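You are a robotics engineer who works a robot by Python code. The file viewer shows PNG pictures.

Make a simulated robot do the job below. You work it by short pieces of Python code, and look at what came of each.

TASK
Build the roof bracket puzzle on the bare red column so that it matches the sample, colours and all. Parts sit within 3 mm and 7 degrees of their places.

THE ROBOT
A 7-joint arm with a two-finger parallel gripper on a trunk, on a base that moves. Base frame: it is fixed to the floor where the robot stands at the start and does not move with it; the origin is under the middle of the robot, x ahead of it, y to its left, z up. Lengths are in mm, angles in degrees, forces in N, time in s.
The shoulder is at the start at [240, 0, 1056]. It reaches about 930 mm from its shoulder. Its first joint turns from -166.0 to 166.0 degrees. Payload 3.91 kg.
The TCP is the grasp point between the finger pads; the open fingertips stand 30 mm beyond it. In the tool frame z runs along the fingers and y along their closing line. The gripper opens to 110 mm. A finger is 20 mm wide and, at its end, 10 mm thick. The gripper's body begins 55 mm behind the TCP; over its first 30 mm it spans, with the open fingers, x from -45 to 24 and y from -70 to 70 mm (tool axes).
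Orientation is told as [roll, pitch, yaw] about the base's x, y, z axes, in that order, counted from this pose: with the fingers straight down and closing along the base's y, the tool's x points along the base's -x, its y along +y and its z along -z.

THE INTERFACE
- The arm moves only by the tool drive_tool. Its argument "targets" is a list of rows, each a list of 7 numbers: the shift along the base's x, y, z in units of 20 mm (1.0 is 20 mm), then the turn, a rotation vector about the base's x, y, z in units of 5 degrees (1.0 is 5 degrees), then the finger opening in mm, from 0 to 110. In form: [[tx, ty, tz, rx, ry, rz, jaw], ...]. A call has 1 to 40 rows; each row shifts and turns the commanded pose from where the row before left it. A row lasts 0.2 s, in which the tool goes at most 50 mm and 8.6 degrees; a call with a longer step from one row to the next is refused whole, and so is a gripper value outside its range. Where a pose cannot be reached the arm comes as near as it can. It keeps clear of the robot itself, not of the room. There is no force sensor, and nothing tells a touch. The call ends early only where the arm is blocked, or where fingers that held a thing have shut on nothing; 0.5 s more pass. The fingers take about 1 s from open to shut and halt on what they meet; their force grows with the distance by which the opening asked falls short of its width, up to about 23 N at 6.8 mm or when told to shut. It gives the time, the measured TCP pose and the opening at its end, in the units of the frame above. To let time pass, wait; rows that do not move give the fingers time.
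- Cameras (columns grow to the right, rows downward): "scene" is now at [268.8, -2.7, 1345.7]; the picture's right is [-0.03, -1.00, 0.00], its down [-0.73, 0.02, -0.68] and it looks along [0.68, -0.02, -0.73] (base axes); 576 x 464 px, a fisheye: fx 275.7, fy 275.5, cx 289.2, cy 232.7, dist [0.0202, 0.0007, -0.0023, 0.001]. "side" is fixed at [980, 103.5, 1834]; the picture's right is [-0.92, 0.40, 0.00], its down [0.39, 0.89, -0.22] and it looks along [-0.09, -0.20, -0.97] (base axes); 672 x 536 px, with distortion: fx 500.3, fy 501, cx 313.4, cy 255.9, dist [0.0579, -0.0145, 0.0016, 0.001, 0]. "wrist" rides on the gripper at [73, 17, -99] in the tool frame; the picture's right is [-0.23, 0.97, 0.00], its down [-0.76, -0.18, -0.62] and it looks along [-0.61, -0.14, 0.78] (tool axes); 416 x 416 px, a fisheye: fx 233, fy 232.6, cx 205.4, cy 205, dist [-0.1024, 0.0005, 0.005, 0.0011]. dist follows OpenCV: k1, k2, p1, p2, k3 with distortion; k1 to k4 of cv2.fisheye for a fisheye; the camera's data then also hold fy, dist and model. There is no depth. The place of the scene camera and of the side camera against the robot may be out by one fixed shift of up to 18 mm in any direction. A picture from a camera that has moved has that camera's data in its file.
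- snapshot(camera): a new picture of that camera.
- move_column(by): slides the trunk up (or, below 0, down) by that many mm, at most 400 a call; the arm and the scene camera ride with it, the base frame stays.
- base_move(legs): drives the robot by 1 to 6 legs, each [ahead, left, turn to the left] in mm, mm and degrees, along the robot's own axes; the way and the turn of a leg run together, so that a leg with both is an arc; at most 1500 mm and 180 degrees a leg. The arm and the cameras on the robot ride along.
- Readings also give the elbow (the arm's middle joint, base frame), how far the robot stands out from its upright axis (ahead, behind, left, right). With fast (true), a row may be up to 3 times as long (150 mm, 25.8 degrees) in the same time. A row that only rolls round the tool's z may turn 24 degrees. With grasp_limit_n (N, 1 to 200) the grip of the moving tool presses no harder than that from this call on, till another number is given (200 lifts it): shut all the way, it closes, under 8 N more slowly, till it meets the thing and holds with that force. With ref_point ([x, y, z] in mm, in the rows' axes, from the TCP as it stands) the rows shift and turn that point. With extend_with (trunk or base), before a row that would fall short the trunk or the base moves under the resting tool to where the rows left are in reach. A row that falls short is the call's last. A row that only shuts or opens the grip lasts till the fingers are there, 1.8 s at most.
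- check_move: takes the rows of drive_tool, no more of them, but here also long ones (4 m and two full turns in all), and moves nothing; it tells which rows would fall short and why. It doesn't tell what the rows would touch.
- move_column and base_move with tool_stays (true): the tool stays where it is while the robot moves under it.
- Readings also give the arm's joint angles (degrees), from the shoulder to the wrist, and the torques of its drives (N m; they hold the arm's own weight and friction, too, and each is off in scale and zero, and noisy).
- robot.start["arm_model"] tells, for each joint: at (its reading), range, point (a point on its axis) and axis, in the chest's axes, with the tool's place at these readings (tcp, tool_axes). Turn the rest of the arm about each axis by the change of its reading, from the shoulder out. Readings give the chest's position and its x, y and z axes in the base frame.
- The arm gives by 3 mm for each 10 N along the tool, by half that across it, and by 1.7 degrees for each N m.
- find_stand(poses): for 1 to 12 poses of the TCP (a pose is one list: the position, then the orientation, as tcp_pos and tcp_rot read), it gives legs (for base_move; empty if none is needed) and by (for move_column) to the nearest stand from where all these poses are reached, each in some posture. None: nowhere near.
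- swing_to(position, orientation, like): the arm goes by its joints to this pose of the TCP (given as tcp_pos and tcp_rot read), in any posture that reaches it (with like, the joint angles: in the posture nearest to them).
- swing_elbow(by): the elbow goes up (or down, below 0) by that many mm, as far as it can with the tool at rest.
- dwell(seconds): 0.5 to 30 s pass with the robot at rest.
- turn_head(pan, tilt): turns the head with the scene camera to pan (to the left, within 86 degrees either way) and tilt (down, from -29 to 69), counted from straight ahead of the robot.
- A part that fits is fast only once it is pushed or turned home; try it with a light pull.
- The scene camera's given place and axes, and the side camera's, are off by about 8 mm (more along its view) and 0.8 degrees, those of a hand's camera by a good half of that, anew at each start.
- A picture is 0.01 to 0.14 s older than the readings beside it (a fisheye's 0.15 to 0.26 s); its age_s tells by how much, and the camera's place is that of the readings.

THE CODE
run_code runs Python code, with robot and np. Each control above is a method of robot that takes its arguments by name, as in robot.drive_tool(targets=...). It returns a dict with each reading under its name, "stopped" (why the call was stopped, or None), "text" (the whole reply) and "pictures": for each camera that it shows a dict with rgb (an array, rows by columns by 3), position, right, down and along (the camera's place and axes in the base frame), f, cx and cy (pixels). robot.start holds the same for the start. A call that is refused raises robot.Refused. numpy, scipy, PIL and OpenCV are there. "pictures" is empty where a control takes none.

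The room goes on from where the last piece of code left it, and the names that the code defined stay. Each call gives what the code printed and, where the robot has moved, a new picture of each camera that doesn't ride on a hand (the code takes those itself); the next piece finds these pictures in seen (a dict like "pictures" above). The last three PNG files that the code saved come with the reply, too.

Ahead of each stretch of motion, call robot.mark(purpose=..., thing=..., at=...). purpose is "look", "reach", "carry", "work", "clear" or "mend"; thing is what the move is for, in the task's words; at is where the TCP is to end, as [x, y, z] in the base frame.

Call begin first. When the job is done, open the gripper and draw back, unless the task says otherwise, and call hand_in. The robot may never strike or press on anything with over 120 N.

Request:
begin()

```text
The code runs in /workdir/runs/start0.
clock: 0.0
tcp_pos: [503.1, -322.9, 1059.5]
tcp_rot: [0.0, 0.0, -0.1]
grip_width: 110.1
joint angles: [-10.6, 112.2, 72.1, 111.0, 62.7, 97.4, 74.3]
joint torques: [0.1, 12.25, -6.87, -3.2, -0.04, 0.06, -0.06]
elbow: [570.0, 28.9, 1202.4]
trunk travel left (down, up): [-571.0, 112.0]
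robot x, y, heading: [0.2, -2.0, -0.1]
stands out: [641.0, 340.0, 340.0, 393.0]
chest position: [139.9, 0.1, 1055.3]
chest axes: [[1.0, 0.0, 0.0], [0.0, 1.0, 0.0], [0.0, 0.0, 1.0]]
head pan, tilt: [-1.6, 47.3]
at 0 s; pictures: scene, side
```

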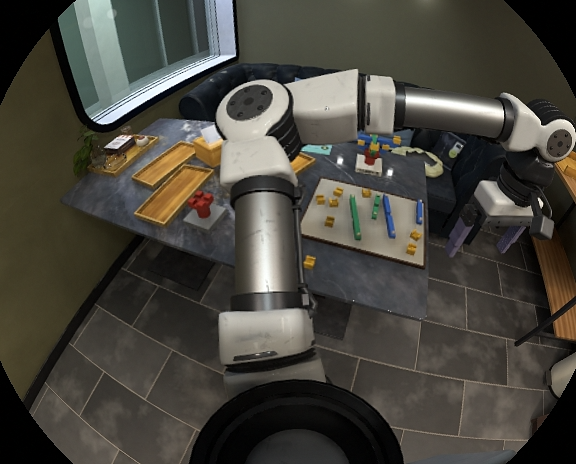

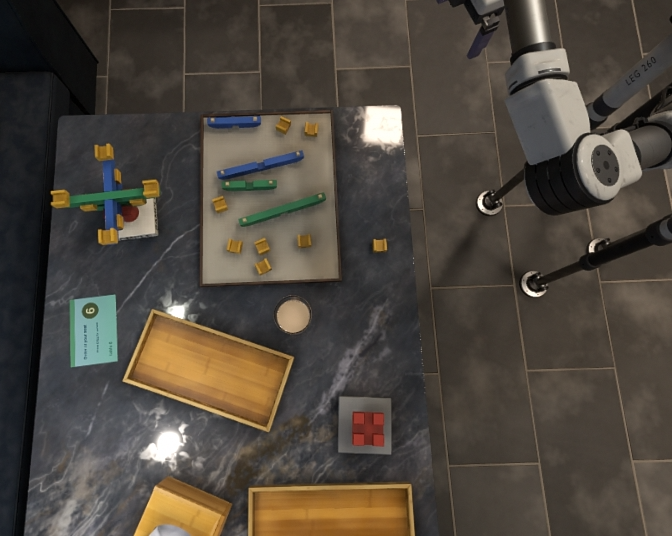

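```python
import cv2, json
from PIL import Image
s=robot.start
for k,v in s.items():
    if k not in('pictures',): print(k,v)
for c,p in s['pictures'].items():
    print(c,{k:v for k,v in p.items() if k!='rgb'})
def crop(p,box,sc,name):
    im=p['rgb'] if isinstance(p,dict) else p
    x0,y0,x1,y1=box
    o=cv2.resize(im[y0:y1,x0:x1],None,fx=sc,fy=sc,interpolation=cv2.INTER_CUBIC)
    Image.fromarray(o).save(name); return o
crop(s['pictures']['side'],(40,130,180,260),7,'a.png')
crop(s['pictures']['side'],(190,100,400,300),5,'b.png')
crop(s['pictures']['scene'],(290,120,440,280),6,'c.png')
print([m for m in dir(robot) if not m.startswith('_')])
```

```text
stopped None
text clock: 0.0
tcp_pos: [503.1, -322.9, 1059.5]
tcp_rot: [0.0, 0.0, -0.1]
grip_width: 110.1
joint angles: [-10.6, 112.2, 72.1, 111.0, 62.7, 97.4, 74.3]
joint torques: [0.1, 12.25, -6.87, -3.2, -0.04, 0.06, -0.06]
elbow: [570.0, 28.9, 1202.4]
trunk travel left (down, up): [-571.0, 112.0]
robot x, y, heading: [0.2, -2.0, -0.1]
stands out: [641.0, 340.0, 340.0, 393.0]
chest position: [139.9, 0.1, 1055.3]
chest axes: [[1.0, 0.0, 0.0], [0.0, 1.0, 0.0], [0.0, 0.0, 1.0]]
head pan, tilt: [-1.6, 47.3]
clock 0.0
tcp_pos [503.1, -322.9, 1059.5]
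tcp_rot [0.0, 0.0, -0.1]
grip_width 110.1
joint angles [-10.6, 112.2, 72.1, 111.0, 62.7, 97.4, 74.3]
joint torques [0.1, 12.25, -6.87, -3.2, -0.04, 0.06, -0.06]
elbow [570.0, 28.9, 1202.4]
trunk travel left (down, up) [-571.0, 112.0]
robot x, y, heading [0.2, -2.0, -0.1]
stands out [641.0, 340.0, 340.0, 393.0]
chest position [139.9, 0.1, 1055.3]
chest axes [[1.0, 0.0, 0.0], [0.0, 1.0, 0.0], [0.0, 0.0, 1.0]]
head pan, tilt [-1.6, 47.3]
arm_model {'at': [-10.6, 112.23, 72.13, 110.99, 62.69, 97.44, 74.29], 'range': [[-164.0, 164.0], [-66.0, 124.0], [-147.0, 147.0], [2.0, 147.0], [-164.0, 164.0], [-115.0, 115.0], [-172.0, 172.0]], 'point': [[100.0, 0.0, 100.0], [100.0, 0.0, 0.0], [198.3, 18.4, 40.9], [429.7, 27.6, 146.2], [429.5, -88.9, 177.2], [363.7, -322.5, 208.9], [363.7, -322.5, 138.9]], 'axis': [[0.0, 0.0, -1.0], [0.184, -0.9829, 0.0], [0.9099, 0.1703, 0.3782], [0.4103, -0.2353, -0.8811], [-0.2689, -0.9544, 0.1297], [0.9625, -0.2712, -0.0001], [-0.0002, -0.0001, -1.0]], 'slides': [False, False, False, False, False, False, False], 'tcp': [363.6, -322.5, 3.9], 'tool_axes': [[-1.0, 0.0004, 0.0002], [0.0004, 1.0, -0.0001], [-0.0002, -0.0001, -1.0]]}
scene {'position': array([ 268.8,   -2.7, 1345.7]), 'right': array([-0.0273, -0.9996,  0.    ]), 'down': array([-0.7341,  0.0201, -0.6787]), 'along': array([ 0.6785, -0.0185, -0.7344]), 'f': 275.7, 'cx': 289.2, 'cy': 232.7, 'fy': 275.5, 'dist': array([ 0.0202,  0.0007, -0.0023,  0.001 ]), 'model': 'fisheye', 'age_s': 0.203}
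wrist {'position': array([ 429.2, -305.9, 1157.6]), 'right': array([2.281e-01, 9.737e-01, 5.000e-04]), 'down': array([ 0.7608, -0.1786,  0.6238]), 'along': array([ 0.6075, -0.1418, -0.7815]), 'f': 233.0, 'cx': 205.4, 'cy': 205.0, 'fy': 232.6, 'dist': array([-0.1024,  0.0005,  0.005 ,  0.0011]), 'model': 'fisheye', 'age_s': 0.189}
side {'position': array([ 980. ,  103.5, 1834. ]), 'right': array([-0.9164,  0.4002,  0.    ]), 'down': array([ 0.39  ,  0.8933, -0.2235]), 'along': array([-0.0894, -0.2048, -0.9747]), 'f': 500.3, 'cx': 313.4, 'cy': 255.9, 'fy': 501.0, 'dist': array([ 0.0579, -0.0145,  0.0016,  0.001 ,  0.    ]), 'model': 'radial', 'age_s': 0.047}
['Refused', 'start']
at 0 s; pictures: a.png, b.png, c.png
```

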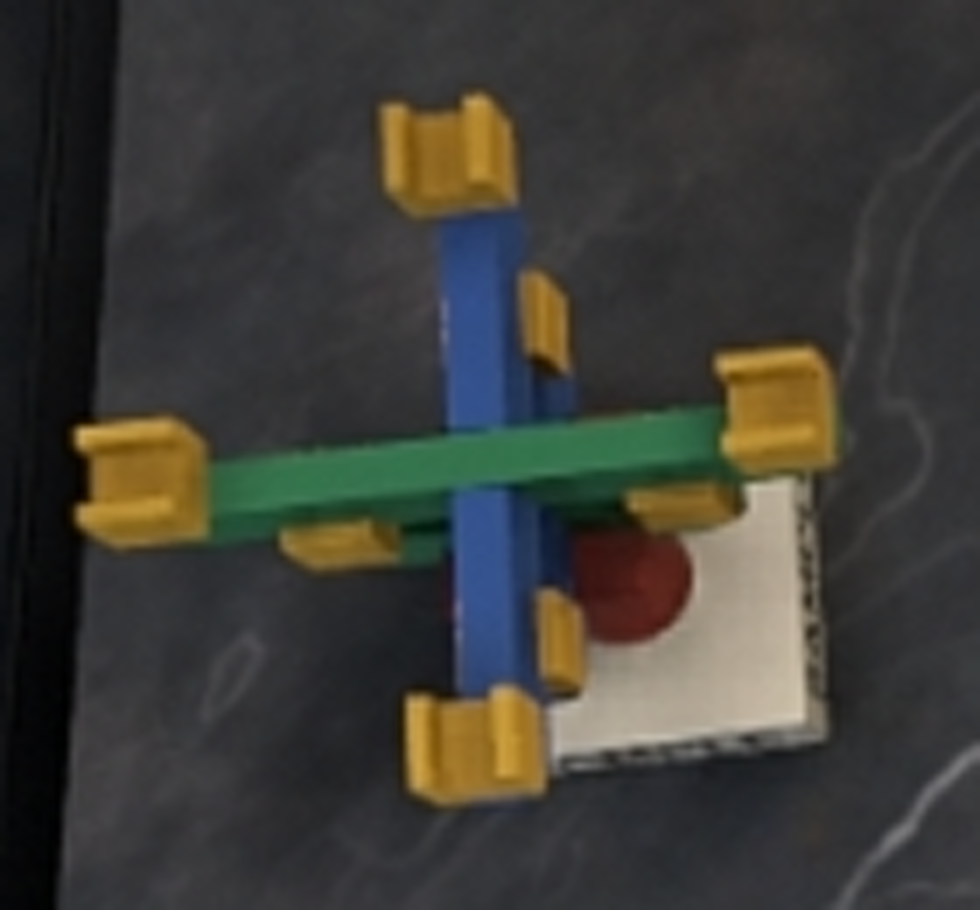

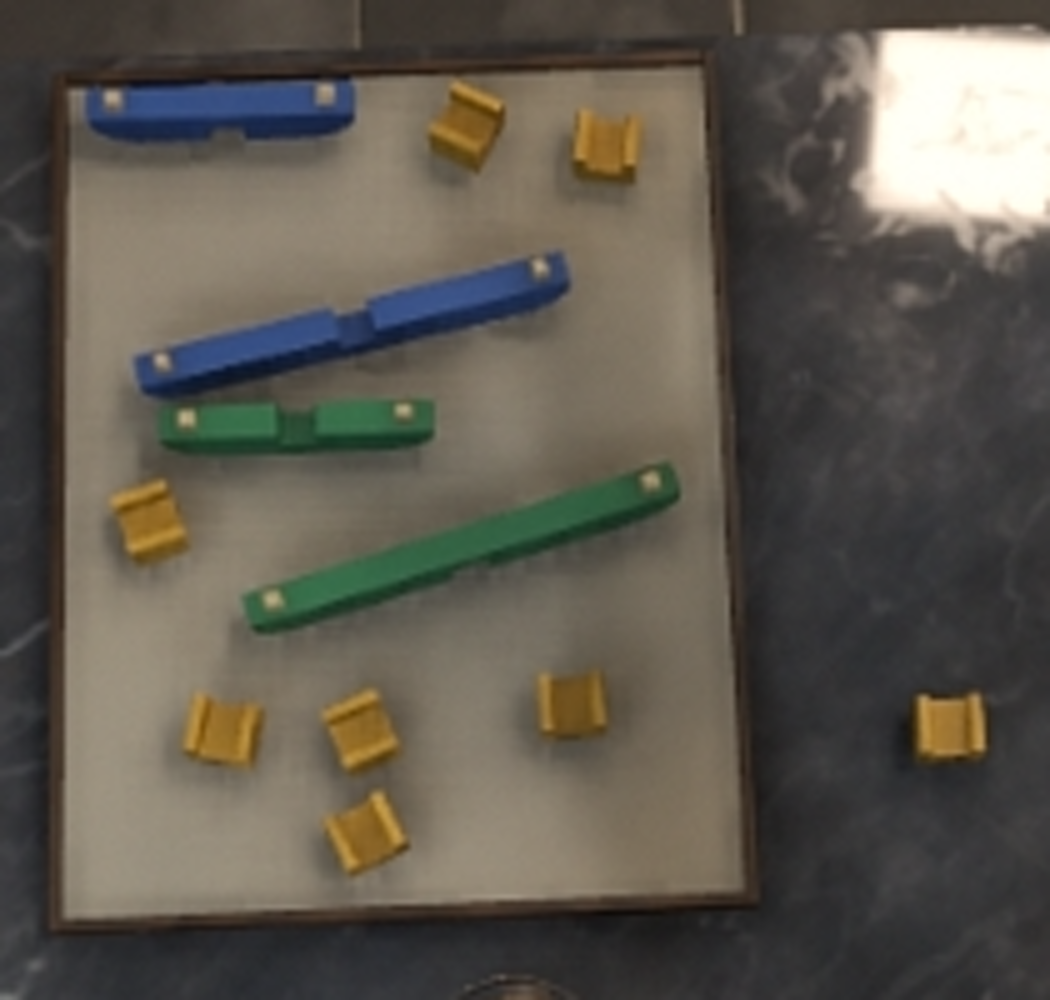

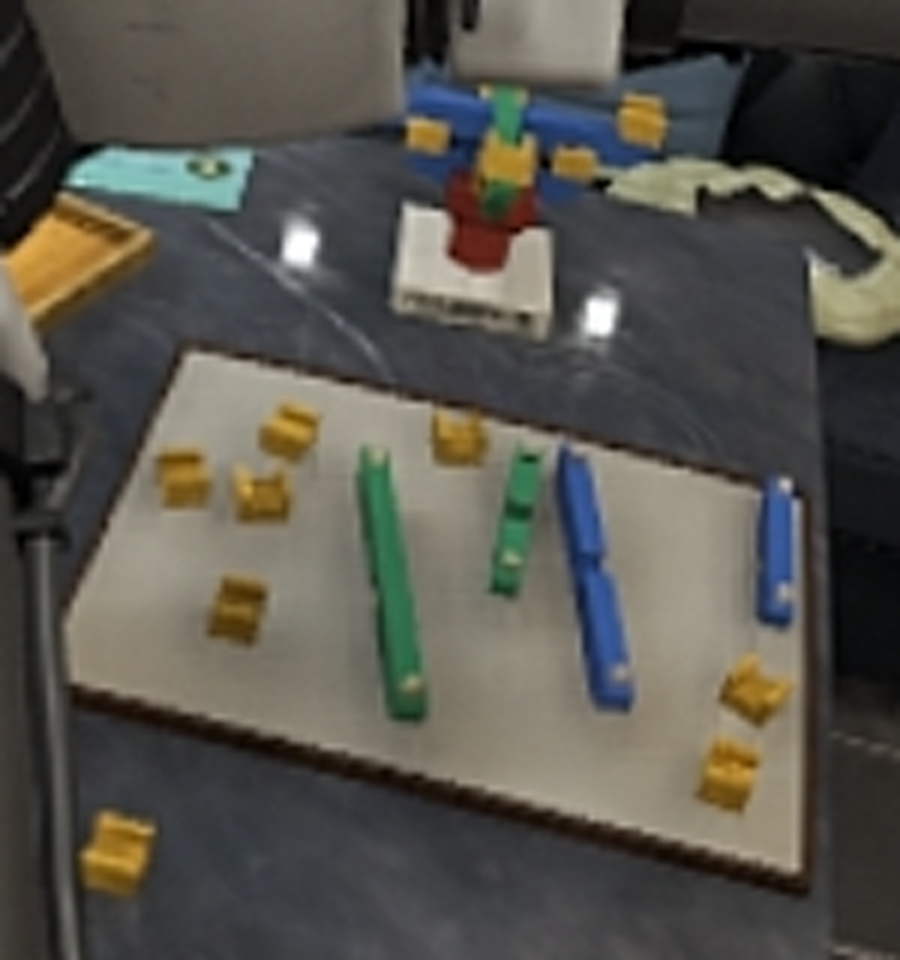

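```python
from scipy.spatial.transform import Rotation as Rot
from scipy.optimize import least_squares
np.set_printoptions(precision=2,suppress=True,linewidth=160)
def camR(p):
    R=np.array([p['right'],p['down'],p['along']],float)
    u,_,vt=np.linalg.svd(R); return u@vt
def proj_c(p,Xc):
    Xc=np.atleast_2d(Xc); d=p['dist']
    if p['model']=='fisheye':
        r=np.hypot(Xc[:,0],Xc[:,1])+1e-12; th=np.arctan2(r,Xc[:,2])
        td=th*(1+d[0]*th**2+d[1]*th**4+d[2]*th**6+d[3]*th**8)
        x=Xc[:,0]/r*td; y=Xc[:,1]/r*td
    else:
        a=Xc[:,0]/Xc[:,2]; b=Xc[:,1]/Xc[:,2]; r2=a*a+b*b
        k=1+d[0]*r2+d[1]*r2**2+d[4]*r2**3
        x=a*k+2*d[2]*a*b+d[3]*(r2+2*a*a); y=b*k+d[2]*(r2+2*b*b)+2*d[3]*a*b
    return np.c_[p['f']*x+p['cx'],p['fy']*y+p['cy']]
def proj(p,X):
    return proj_c(p,(np.atleast_2d(X)-p['position'])@camR(p).T)
def ray_c(p,uv):
    uv=np.atleast_2d(np.array(uv,float)); d=p['dist']
    x=(uv[:,0]-p['cx'])/p['f']; y=(uv[:,1]-p['cy'])/p['fy']
    if p['model']=='fisheye':
        td=np.hypot(x,y)+1e-12; th=td.copy()
        for i in range(12):
            f=th*(1+d[0]*th**2+d[1]*th**4+d[2]*th**6+d[3]*th**8)-td
            th-=f/(1+3*d[0]*th**2+5*d[1]*th**4+7*d[2]*th**6+9*d[3]*th**8)
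        return np.c_[x/td*np.sin(th),y/td*np.sin(th),np.cos(th)]
    K=np.array([[p['f'],0,p['cx']],[0,p['fy'],p['cy']],[0,0,1]])
    n=cv2.undistortPoints(uv.reshape(-1,1,2),K,np.array(d)).reshape(-1,2)
    v=np.c_[n,np.ones(len(n))]; return v/np.linalg.norm(v,axis=1)[:,None]
def ray(p,uv): return ray_c(p,uv)@camR(p)
def onz(p,uv,z):
    r=ray(p,uv); t=(z-p['position'][2])/r[:,2]; return np.squeeze(p['position']+r*t[:,None])
def tri(obs):
    A=np.zeros((3,3));b=np.zeros(3)
    for p,uv in obs:
        r=ray(p,uv)[0]; M=np.eye(3)-np.outer(r,r); A+=M; b+=M@p['position']
    X=np.linalg.solve(A,b)
    return X,[np.round(proj(p,X)[0]-uv,1) for p,uv in obs]
S0=s['pictures']['side'];C0=s['pictures']['scene'];W0=s['pictures']['wrist']
def fc(uv,box,sc): return (np.array(uv,float)+.5)/sc-.5+np.array(box[:2])
pairs={'gl_near':((651,481),(411,683)),'gl_far':((273,599),(375,455)),'bl_near':((541,266),(618,672)),'bs_near':((325,93),(782,592)),'bs_far':((113,97),(785,484)),'gs_near':((403,411),(511,556)),'blk':((950,725),(118,848)),'trayc':((716,52),(809,884))}
for k,(a,b) in pairs.items():
    print(k,*tri([(S0,fc(a,(190,100),5)),(C0,fc(b,(290,120),6))]))
print('col',*tri([(S0,(368,429)),(C0,(201,199))]))
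crop(S0,(325,385,405,465),11,'a.png')
crop(C0,(170,175,240,240),13,'b.png')
crop(W0,(0,0,416,416),2.4,'c.png')
```

```text
gl_near [ 812.09 -235.19  751.34] [array([1.7, 4.7]), array([ 3.6, -0.7])]
gl_far [ 990.49 -251.34  751.61] [array([1.8, 4.9]), array([ 3.3, -0.7])]
bl_near [ 817.65 -350.75  750.76] [array([1.4, 5.2]), array([ 3.8, -0.8])]
bs_near [ 877.15 -471.85  749.83] [array([1.2, 5.3]), array([ 3.4, -0.8])]
bs_far [ 969.12 -509.36  751.1 ] [array([1.2, 5.1]), array([ 3. , -0.8])]
gs_near [ 903.18 -310.98  752.72] [array([1.5, 4.7]), array([ 3.3, -0.7])]
blk [730.16 -81.64 730.84] [array([2.1, 4.1]), array([ 3.7, -0.7])]
trayc [ 693.9  -428.91  726.68] [array([1. , 5.2]), array([ 3.9, -0.8])]
col [924.32 251.5  801.99] [array([2.2, 2.8]), array([ 2. , -0.2])]
at 0 s; pictures: a.png, b.png, c.png
```

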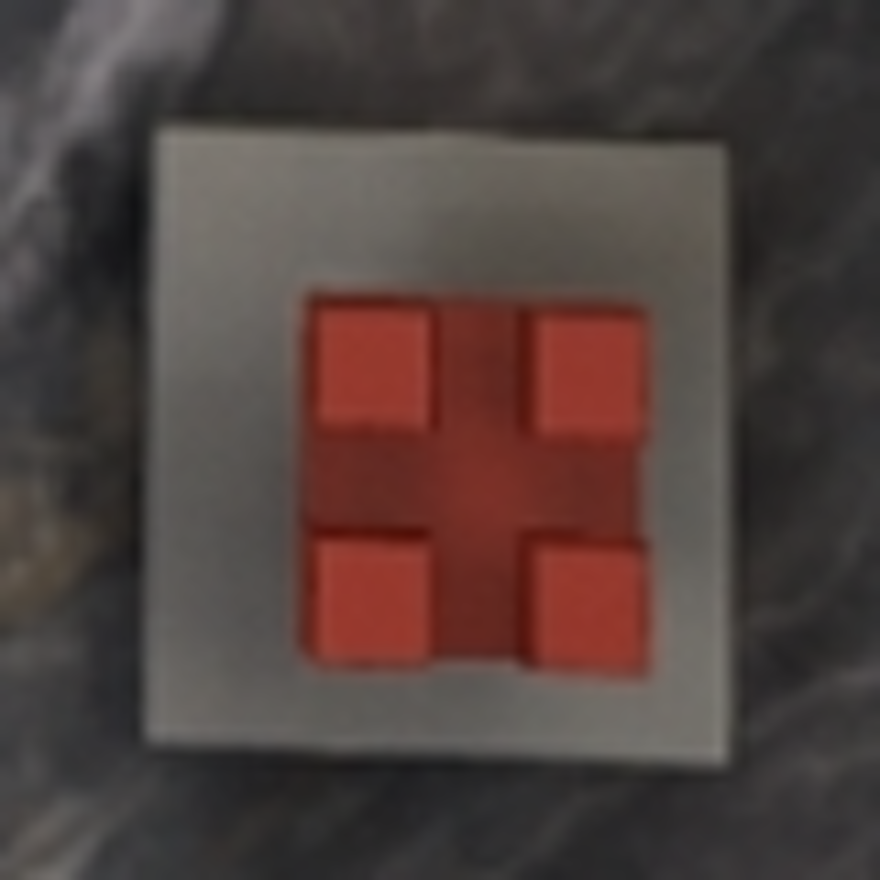

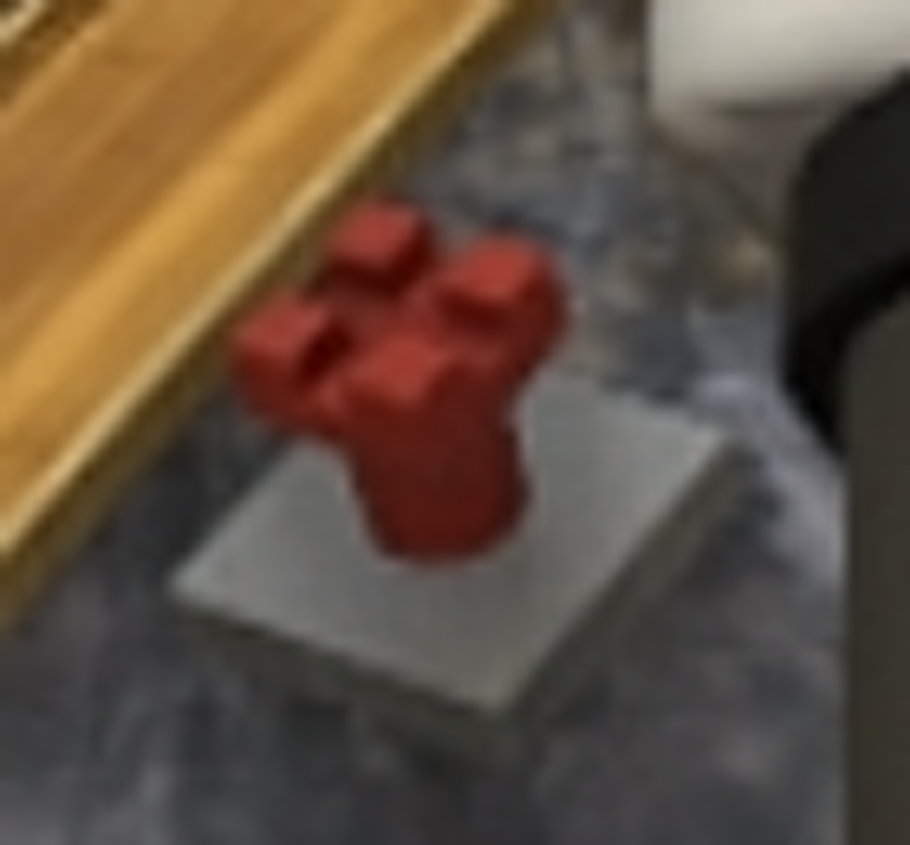

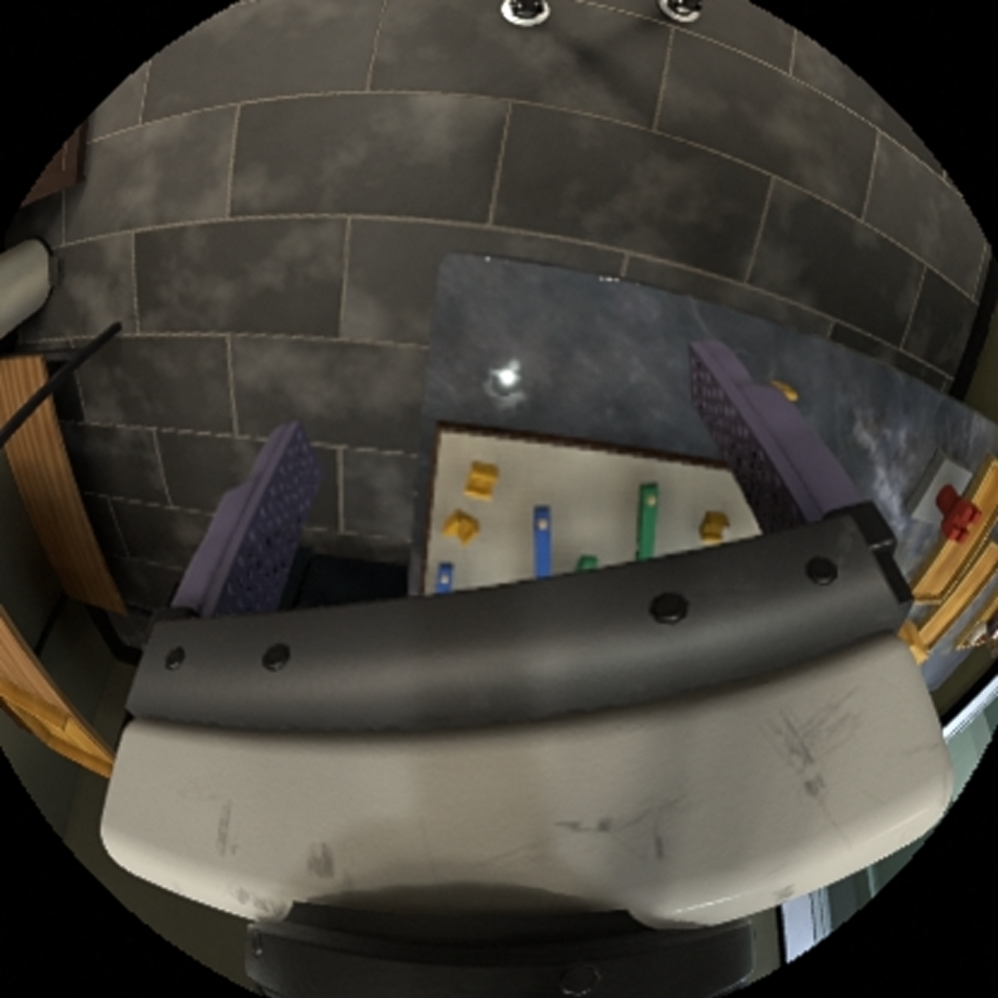

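```python
print('feet',onz(S0,[(489,202),(534,285),(598,247)],15))
print('table',onz(S0,[(401,105),(430,530),(60,116)],715))
print('sample tops',onz(S0,[(103,152),(59,198),(151,187),(106,236)],890))
print('cup',onz(S0,[(293,314)],790))
bl=[(468,122),(606,143),(149,519),(224,729),(361,728),(366,830),(572,703),(950,724)]
print('blocks',onz(S0,[fc(b,(190,100),5) for b in bl],737))
poses=[[925,-490,755,0,0,-22],[925,-490,900,0,0,-22],[730,-82,750,0,0,68],[924,251,830,0,0,-24],[1010,215,950,0,0,-24],[960,340,950,0,0,66],[1020,-305,755,0,0,0]]
r=robot.find_stand(poses=poses);print(r['text'])
crop(C0,(0,0,576,464),2,'a.png')
crop(S0,(430,0,672,330),3,'b.png')
crop(S0,(60,280,130,380),9,'c.png')
```

```text
feet [[ 118.71 -204.59   15.  ]
 [ 120.86  141.32   15.  ]
 [-160.06  108.57   15.  ]]
table [[ 529.28 -393.03  715.  ]
 [ 888.48  476.76  715.  ]
 [1299.28 -693.84  715.  ]]
sample tops [[1195.53 -460.74  890.  ]
 [1304.44 -401.84  890.  ]
 [1133.03 -352.76  890.  ]
 [1245.82 -292.13  890.  ]]
cup [972.79 -19.27 790.  ]
blocks [[ 816.39 -451.51  737.  ]
 [ 760.35 -415.23  737.  ]
 [1028.03 -327.03  737.  ]
 [1033.12 -220.7   737.  ]
 [ 976.31 -196.39  737.  ]
 [ 992.07 -151.97  737.  ]
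 [ 884.29 -168.94  737.  ]
 [ 731.68  -91.6   737.  ]]
legs: [[300.0, -75.0, 0.0]]
by: 100.0
at 0 s; pictures: scene, side, a.png, b.png, c.png
```

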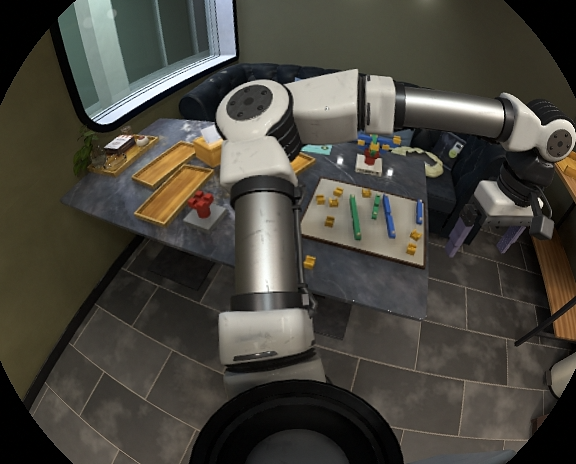

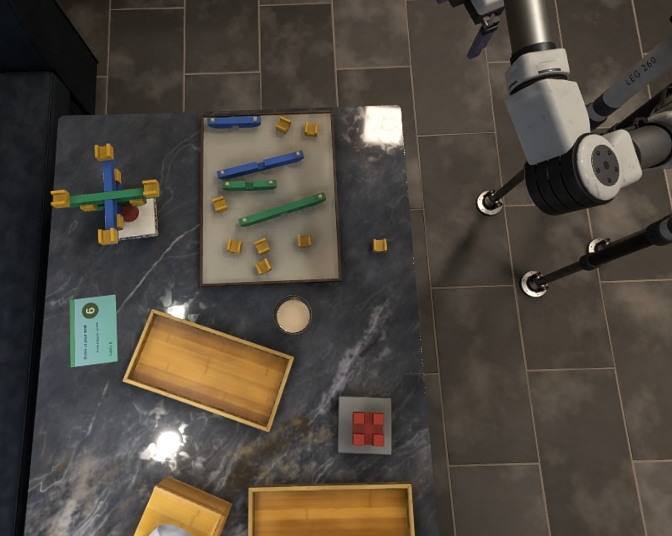

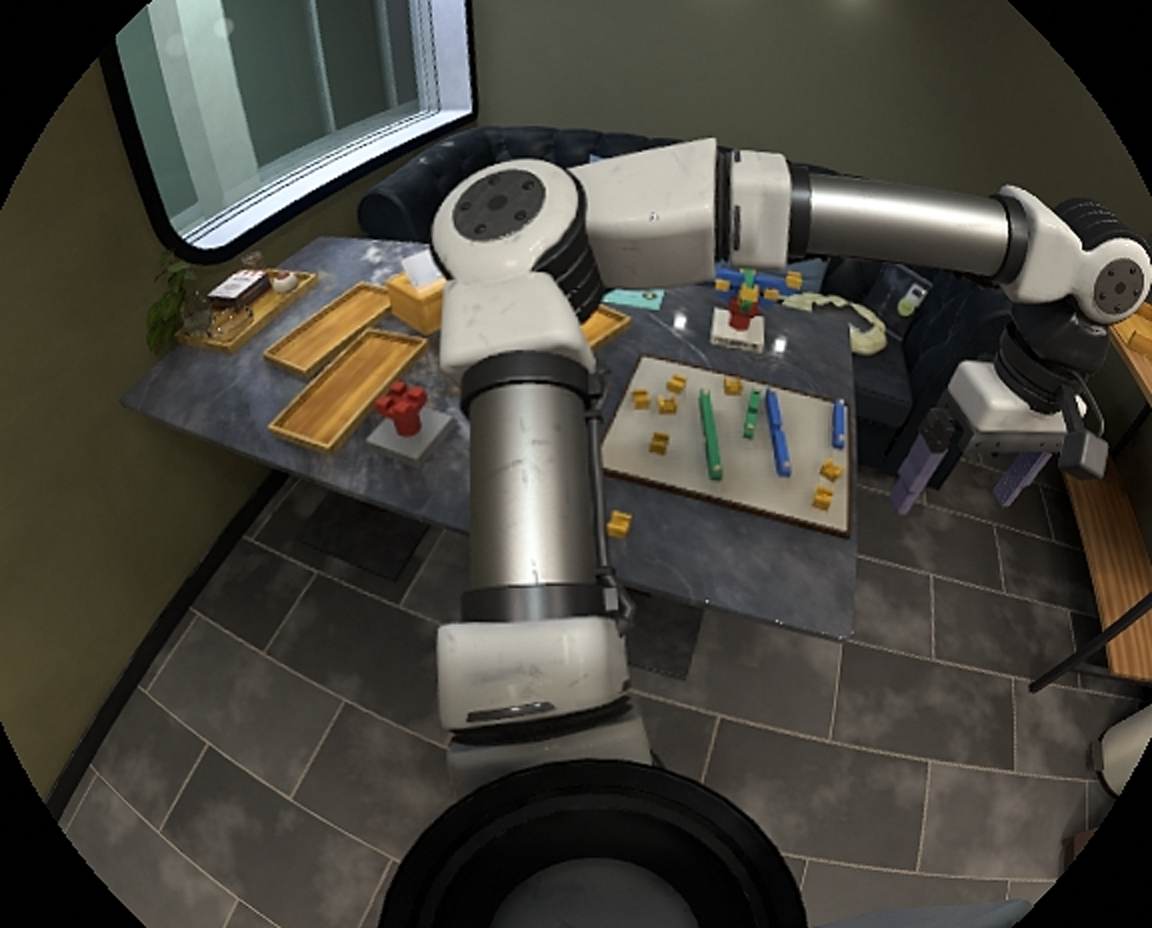

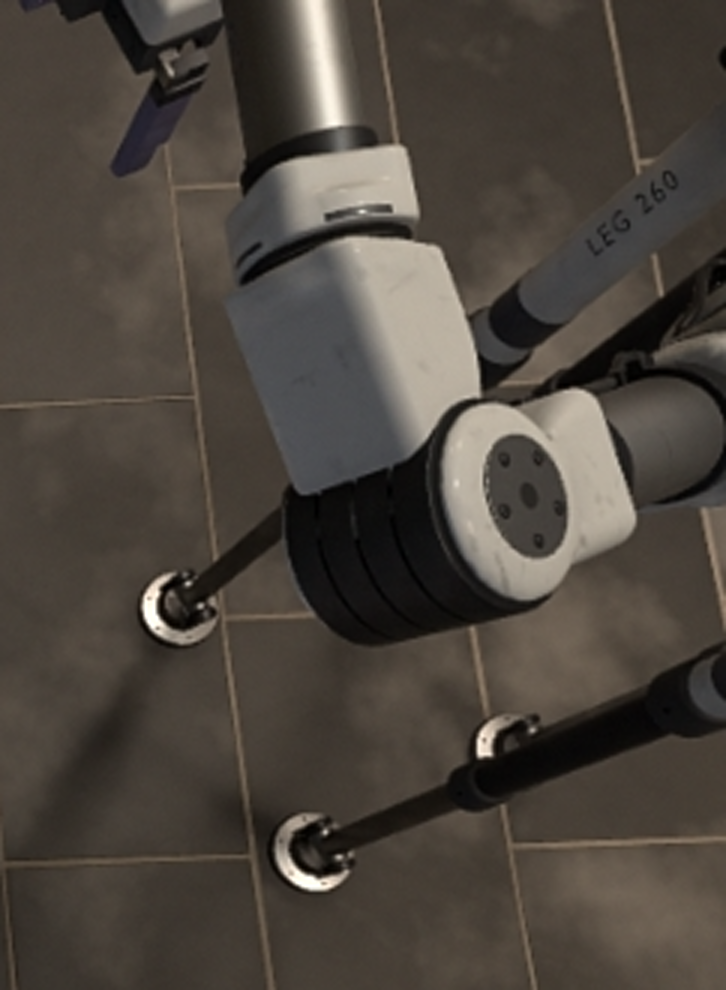

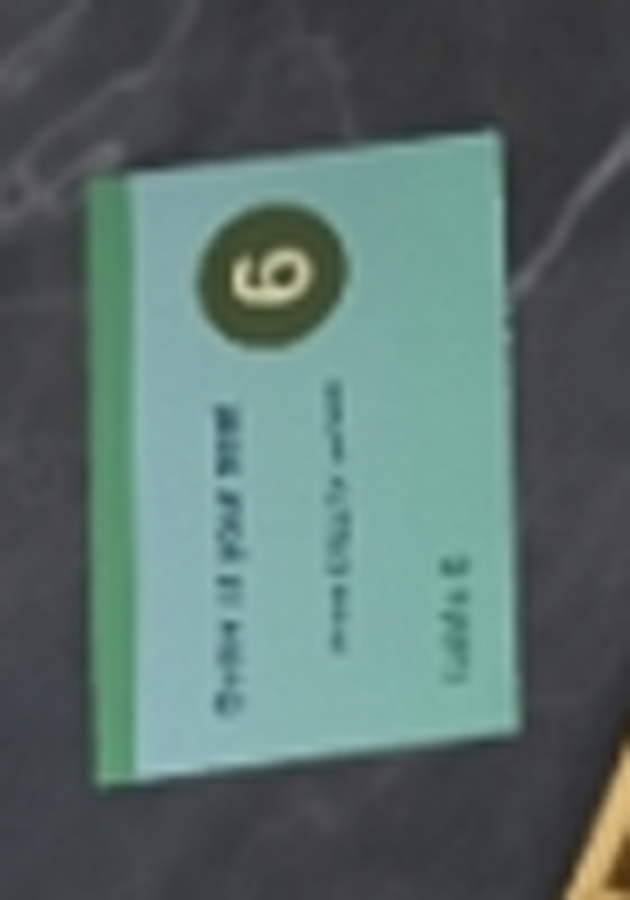

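```python
LOG=[]
def rec(r,tag):
    d={k:v for k,v in r.items() if k not in('pictures','text')}; d['tag']=tag; LOG.append(d); return d
rec(s,'start')
PICS={}
def snap(tag,cams=('wrist',)):
    out=[]
    for c in cams:
        r=robot.snapshot(camera=c); p=r['pictures'][c]
        p['read']={k:v for k,v in r.items() if k not in('pictures','text')}; p['last']=LOG[-1]; p['cam']=c
        PICS[tag+'_'+c]=p; out.append(p)
    return out[0] if len(out)==1 else out
for c in('wrist','scene','side'):
    p=s['pictures'][c]; p['last']=LOG[0]; p['cam']=c; PICS['0_'+c]=p
robot.mark(purpose='reach',thing='short green arm of the roof bracket puzzle',at=[733,-363,1059])
r=robot.base_move(legs=[[230,-40,0]]); rec(r,'base'); print(r['text'])
w,c,sd=snap('1',('wrist','scene','side'))
print(w['read'],{k:v for k,v in w.items() if k not in('rgb','read','last')})
crop(w,(0,0,416,300),3,'a.png')
crop(c,(0,0,576,464),2,'b.png')
```

```text
clock: 2.0
tcp_pos: [733.2, -362.0, 1059.0]
tcp_rot: [0.0, 0.0, 0.0]
grip_width: 110.1
joint angles: [-10.6, 112.2, 72.1, 111.0, 62.7, 97.4, 74.3]
joint torques: [0.24, 12.64, -7.23, -3.53, 0.02, -0.03, 0.04]
elbow: [797.6, -13.5, 1199.8]
trunk travel left (down, up): [-571.0, 112.0]
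robot x, y, heading: [223.2, -39.8, 0.0]
stands out: [642.0, 340.0, 340.0, 393.0]
chest position: [369.1, -38.0, 1056.2]
chest axes: [[1.0, 0.0017, -0.0003], [-0.0017, 1.0, 0.0001], [0.0003, -0.0001, 1.0]]
head pan, tilt: [-1.6, 47.3]
{'stopped': None, 'taken': ''} {'position': array([ 657.8, -344.9, 1157.8]), 'right': array([ 0.23,  0.97, -0.  ]), 'down': array([ 0.76, -0.18,  0.62]), 'along': array([ 0.61, -0.14, -0.78]), 'f': 233.0, 'cx': 205.4, 'cy': 205.0, 'fy': 232.6, 'dist': array([-0.1 ,  0.  ,  0.01,  0.  ]), 'model': 'fisheye', 'age_s': 0.173, 'cam': 'wrist'}
at 2 s; pictures: scene, side, a.png, b.png
```

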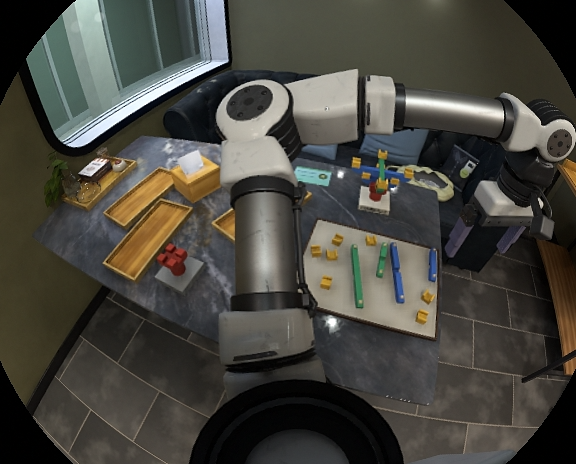

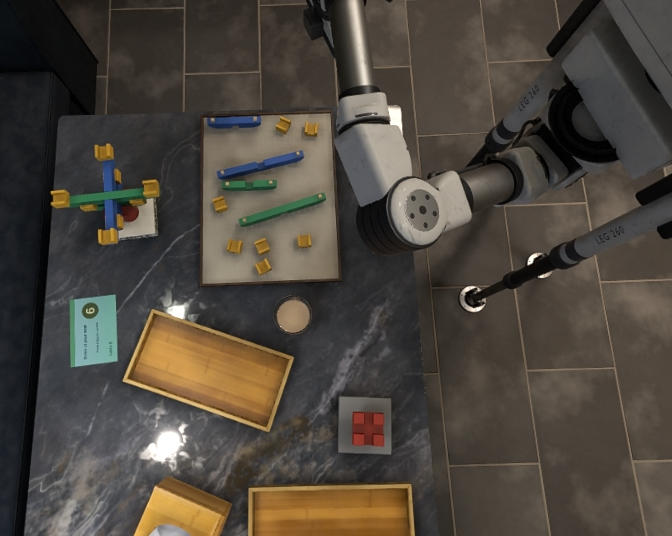

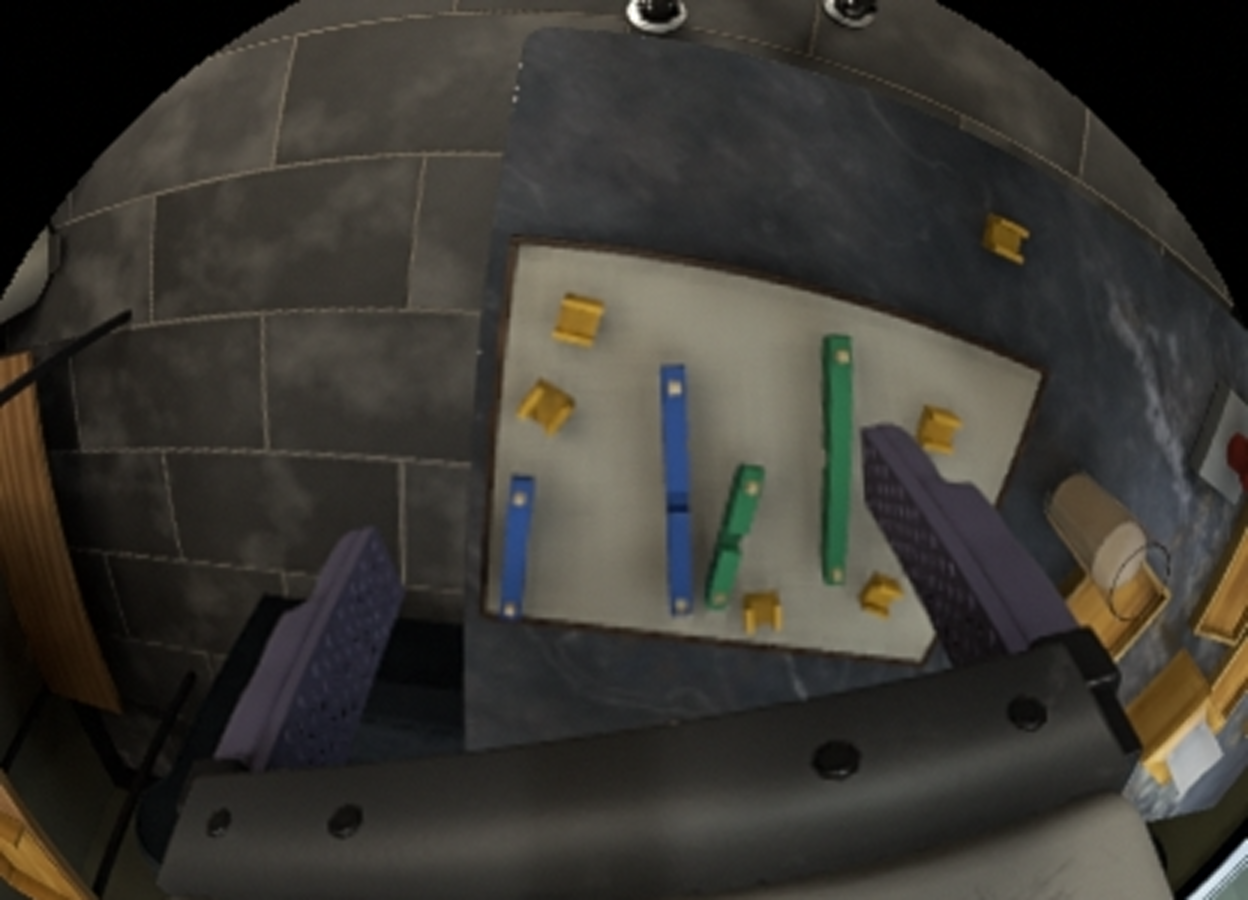

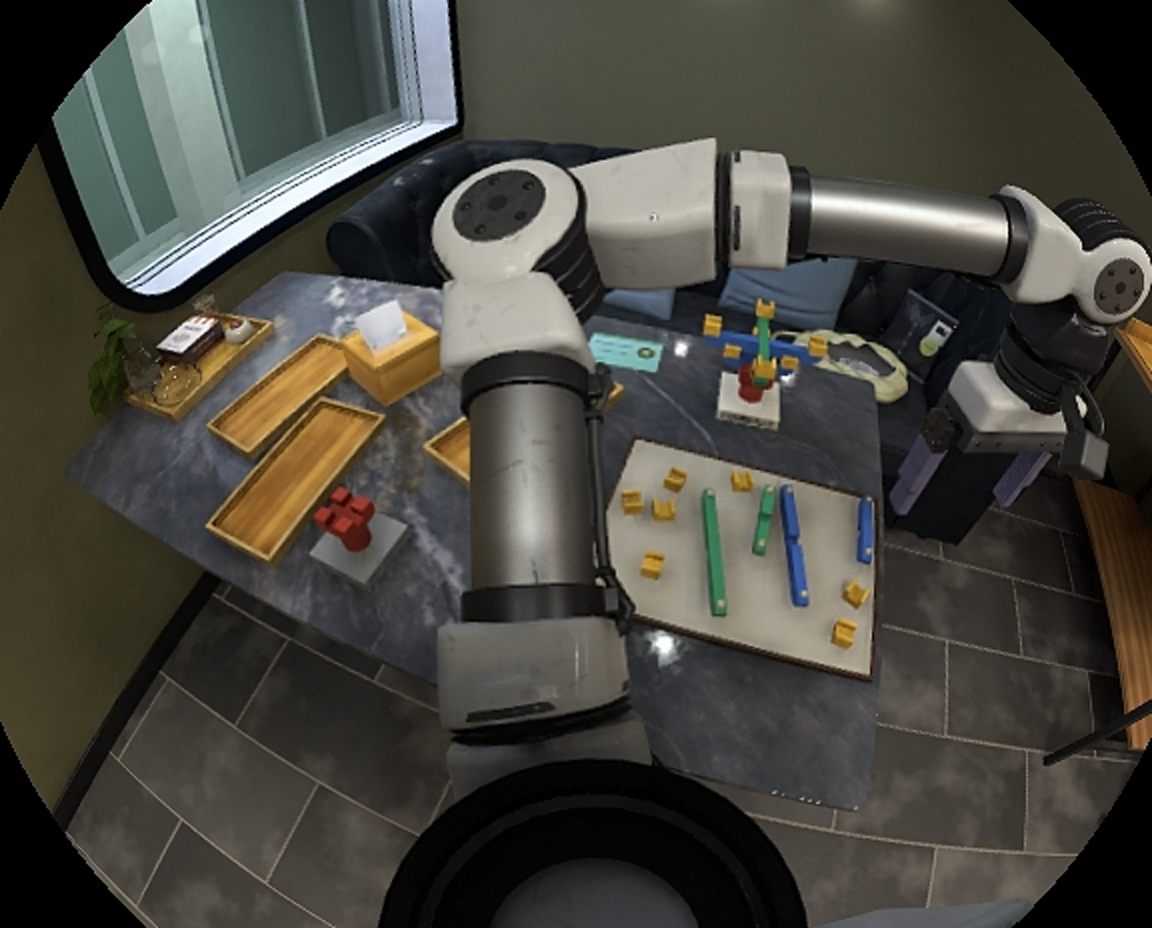

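```python
W1,C1,S1=w,c,sd
crop(c,(345,142,422,222),12,'a.png')
crop(w,(335,140,416,230),10,'b.png')
crop(sd,(268,288,320,340),14,'c.png')
print(tri([(S1,(293.5,314)),(W1,fc((1140,581),(0,0),3))]))
w2=snap('1b'); print(w2['position'],np.abs(w2['rgb'].astype(int)-W1['rgb']).mean())
print(robot.snapshot(camera='wrist')['text'])
import os;print(os.cpu_count())
try:
    import numba;print('numba')
except Exception as e: print(e)
```

```text
(array([967.47,  -9.33, 837.83]), [array([3. , 0.9]), array([-1.3,  2. ])])
[ 657.8 -344.9 1157.8] 5.5590964774408285
taken
2
No module named 'numba'
at 2 s; pictures: a.png, b.png, c.png
```

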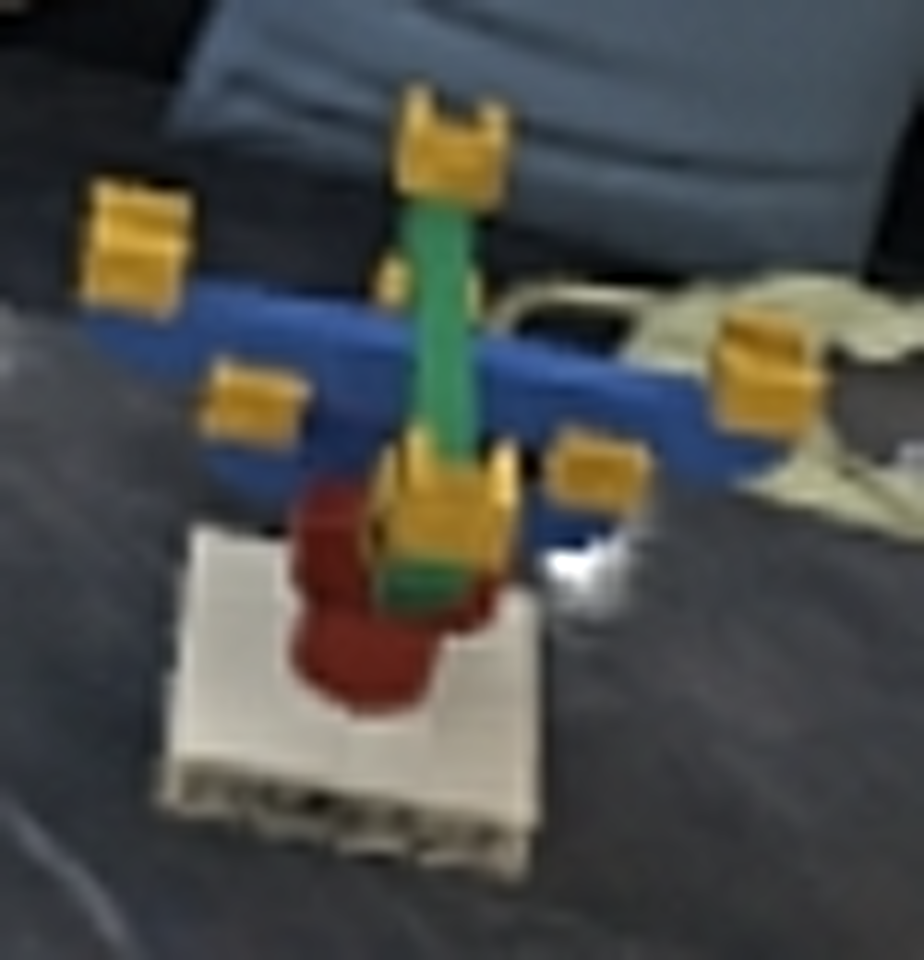

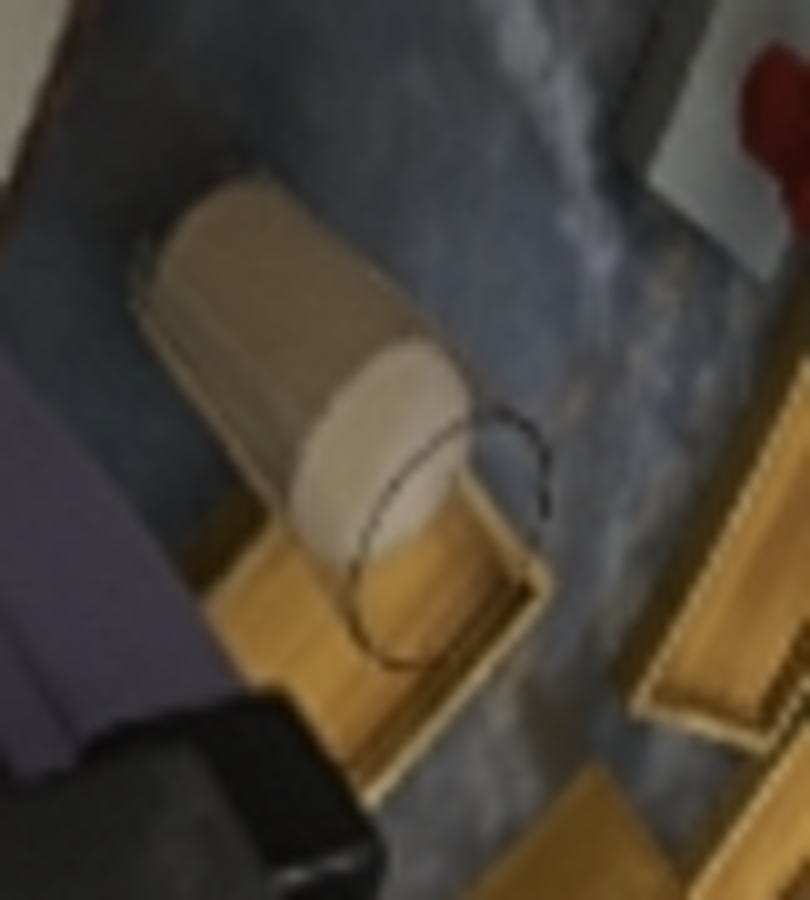

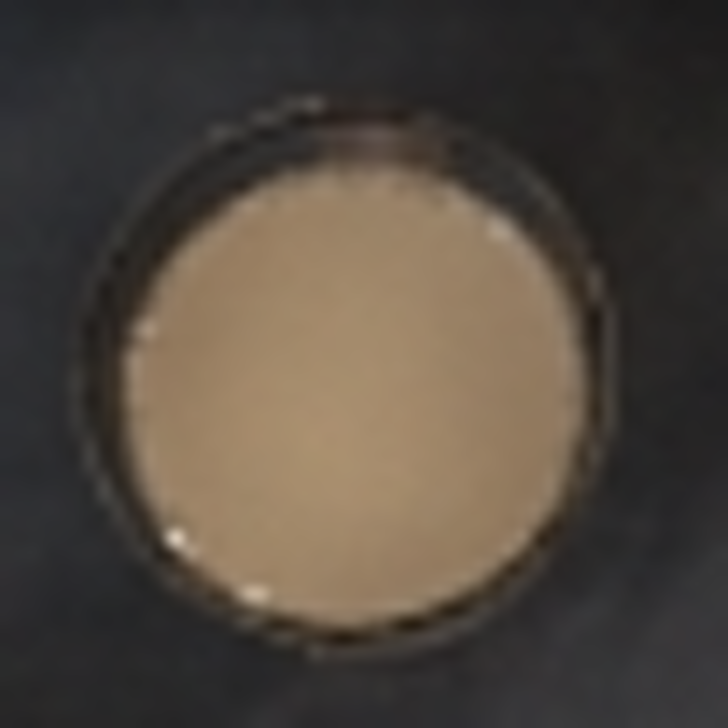

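```python
from scipy.interpolate import BSpline
CMD={'p':np.array([732.7,-361.5,1059.3]),'R':Rot.identity(),'jaw':110.0}
def Ry(yaw): return Rot.from_euler('z',yaw,degrees=True)
def make_rows(pts,R1=None,jaw=None,vmax=45,rad=60,turn=(0,1),jawspan=(0,1),acc=18,wmax=8.0):
    P=[CMD['p']]+[np.array(q,float) for q in pts]
    rads=list(rad) if hasattr(rad,'__len__') else [rad]*len(P)
    path=[P[0]]
    for i in range(1,len(P)-1):
        a,b,c=P[i-1],P[i],P[i+1]; la=np.linalg.norm(b-a); lc=np.linalg.norm(c-b)
        ra=min(rads[i-1],la*(0.5 if i>1 else 0.8)); rc=min(rads[i-1],lc*(0.5 if i<len(P)-2 else 0.9))
        q0=b+(a-b)/la*ra; q2=b+(c-b)/lc*rc
        for t in np.linspace(0,1,20): path.append((1-t)**2*q0+2*t*(1-t)*b+t*t*q2)
    path.append(P[-1]); path=np.array(path)
    sl=np.r_[0,np.cumsum(np.linalg.norm(np.diff(path,axis=0),axis=1))]; L=sl[-1]
    R0=CMD['R']; R1=R0 if R1 is None else R1
    rv=(R1*R0.inv()).as_rotvec(degrees=True); A=np.linalg.norm(rv)
    j0=CMD['jaw']; j1=j0 if jaw is None else jaw
    for n in range(1,41):
        k=np.arange(n); v=np.minimum(vmax,acc*np.minimum(k+.7,n-k-.4))
        if v.sum()<L: continue
        f=np.r_[0,np.cumsum(v)/v.sum()]
        tt=np.arange(n+1)/n
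        t0=np.interp(turn[0],f,tt); t1=np.interp(turn[1],f,tt)
        g=np.clip((tt-t0)/(t1-t0),0,1)
        if np.diff(g).max()*A<=wmax: break
    else: raise ValueError('too long')
    X=np.c_[[np.interp(f*L,sl,path[:,i]) for i in range(3)]].T if L>0 else np.tile(P[0],(n+1,1))
    h=np.clip((f-jawspan[0])/(jawspan[1]-jawspan[0]),0,1)
    J=j0+(j1-j0)*h
    for i in range(1,n+1):
        if abs(J[i]-j1)<3.2: J[i]=j1
        elif abs(J[i]-J[i-1])<3.2: J[i]=J[i-1]
    rows=[[*map(float,(X[i+1]-X[i])/20),*map(float,rv*(g[i+1]-g[i])/5),float(J[i+1])] for i in range(n)]
    return rows,P[-1],R1,j1,X
def show(r):
    print('t',r['clock'],'tcp',r['tcp_pos'],r['tcp_rot'],'grip',r['grip_width'],'| cmd',CMD['p'],CMD['R'].as_euler('xyz',degrees=True),'d',np.array(r['tcp_pos'])-CMD['p'],'stop',r['stopped'])
    print('   q',r['joint angles'],'tq',r['joint torques'],'chest',r['chest position'],'elbow',r['elbow'])
def go(pts,yaw=None,jaw=None,tag='',R1=None,lim=None,**kw):
    if yaw is not None: R1=Ry(yaw)
    rows,p1,R1,j1,X=make_rows(pts,R1,jaw,**kw)
    args={} if lim is None else {'grasp_limit_n':lim}
    r=robot.drive_tool(targets=rows,**args)
    CMD.update(p=p1,R=R1,jaw=j1); d=rec(r,tag); d['cmd']=dict(CMD); show(r)
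    if r['stopped']: print(r['text']); raise RuntimeError('stopped')
    return r
d=np.abs(w2['rgb'].astype(int)-W1['rgb']); print(W1['rgb'].mean((0,1)),w2['rgb'].mean((0,1)))
rows=make_rows([[900,-345,905]],Ry(-16),60)[0]
print(robot.check_move(targets=rows)['text'])
robot.mark(purpose='reach',thing='short green arm',at=[900,-345,905])
r=go([[900,-345,905]],-16,60,'w2'); print(r['text']); print(r['pictures'].keys())
import time; time.sleep(.4)
W2=snap('2')
crop(W2,(0,0,416,300),3,'a.png')
Image.fromarray(np.clip(d*5,0,255).astype(np.uint8)).save('b.png')
```

```text
[61.47 59.14 52.93] [67.28 64.76 58.06]
every row is in reach
t 4.0 tcp [899.6, -344.0, 905.2] [0.1, 0.0, -15.9] grip 60.0 | cmd [ 900. -345.  905.] [  0.   0. -16.] d [-0.4  1.   0.2] stop None
   q [-13.2, 97.0, 88.3, 96.6, 82.9, 90.9, 112.5] tq [0.14, 16.33, -8.6, -1.02, 0.07, -0.06, -0.11] chest [369.4, -38.0, 1056.3] elbow [822.1, 7.2, 1100.9]
clock: 4.0
tcp_pos: [899.6, -344.0, 905.2]
tcp_rot: [0.1, 0.0, -15.9]
grip_width: 60.0
joint angles: [-13.2, 97.0, 88.3, 96.6, 82.9, 90.9, 112.5]
joint torques: [0.14, 16.33, -8.6, -1.02, 0.07, -0.06, -0.11]
elbow: [822.1, 7.2, 1100.9]
joints allow a turn about the tool's z of: [60.0, -290.0]
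trunk travel left (down, up): [-571.0, 112.0]
robot x, y, heading: [223.7, -39.9, 0.0]
stands out: [719.0, 340.0, 340.0, 367.0]
chest position: [369.4, -38.0, 1056.3]
chest axes: [[1.0, 0.0017, 0.0], [-0.0017, 1.0, 0.0001], [0.0, -0.0001, 1.0]]
head pan, tilt: [-1.6, 47.3]
dict_keys([])
at 4 s; pictures: scene, side, a.png, b.png
```

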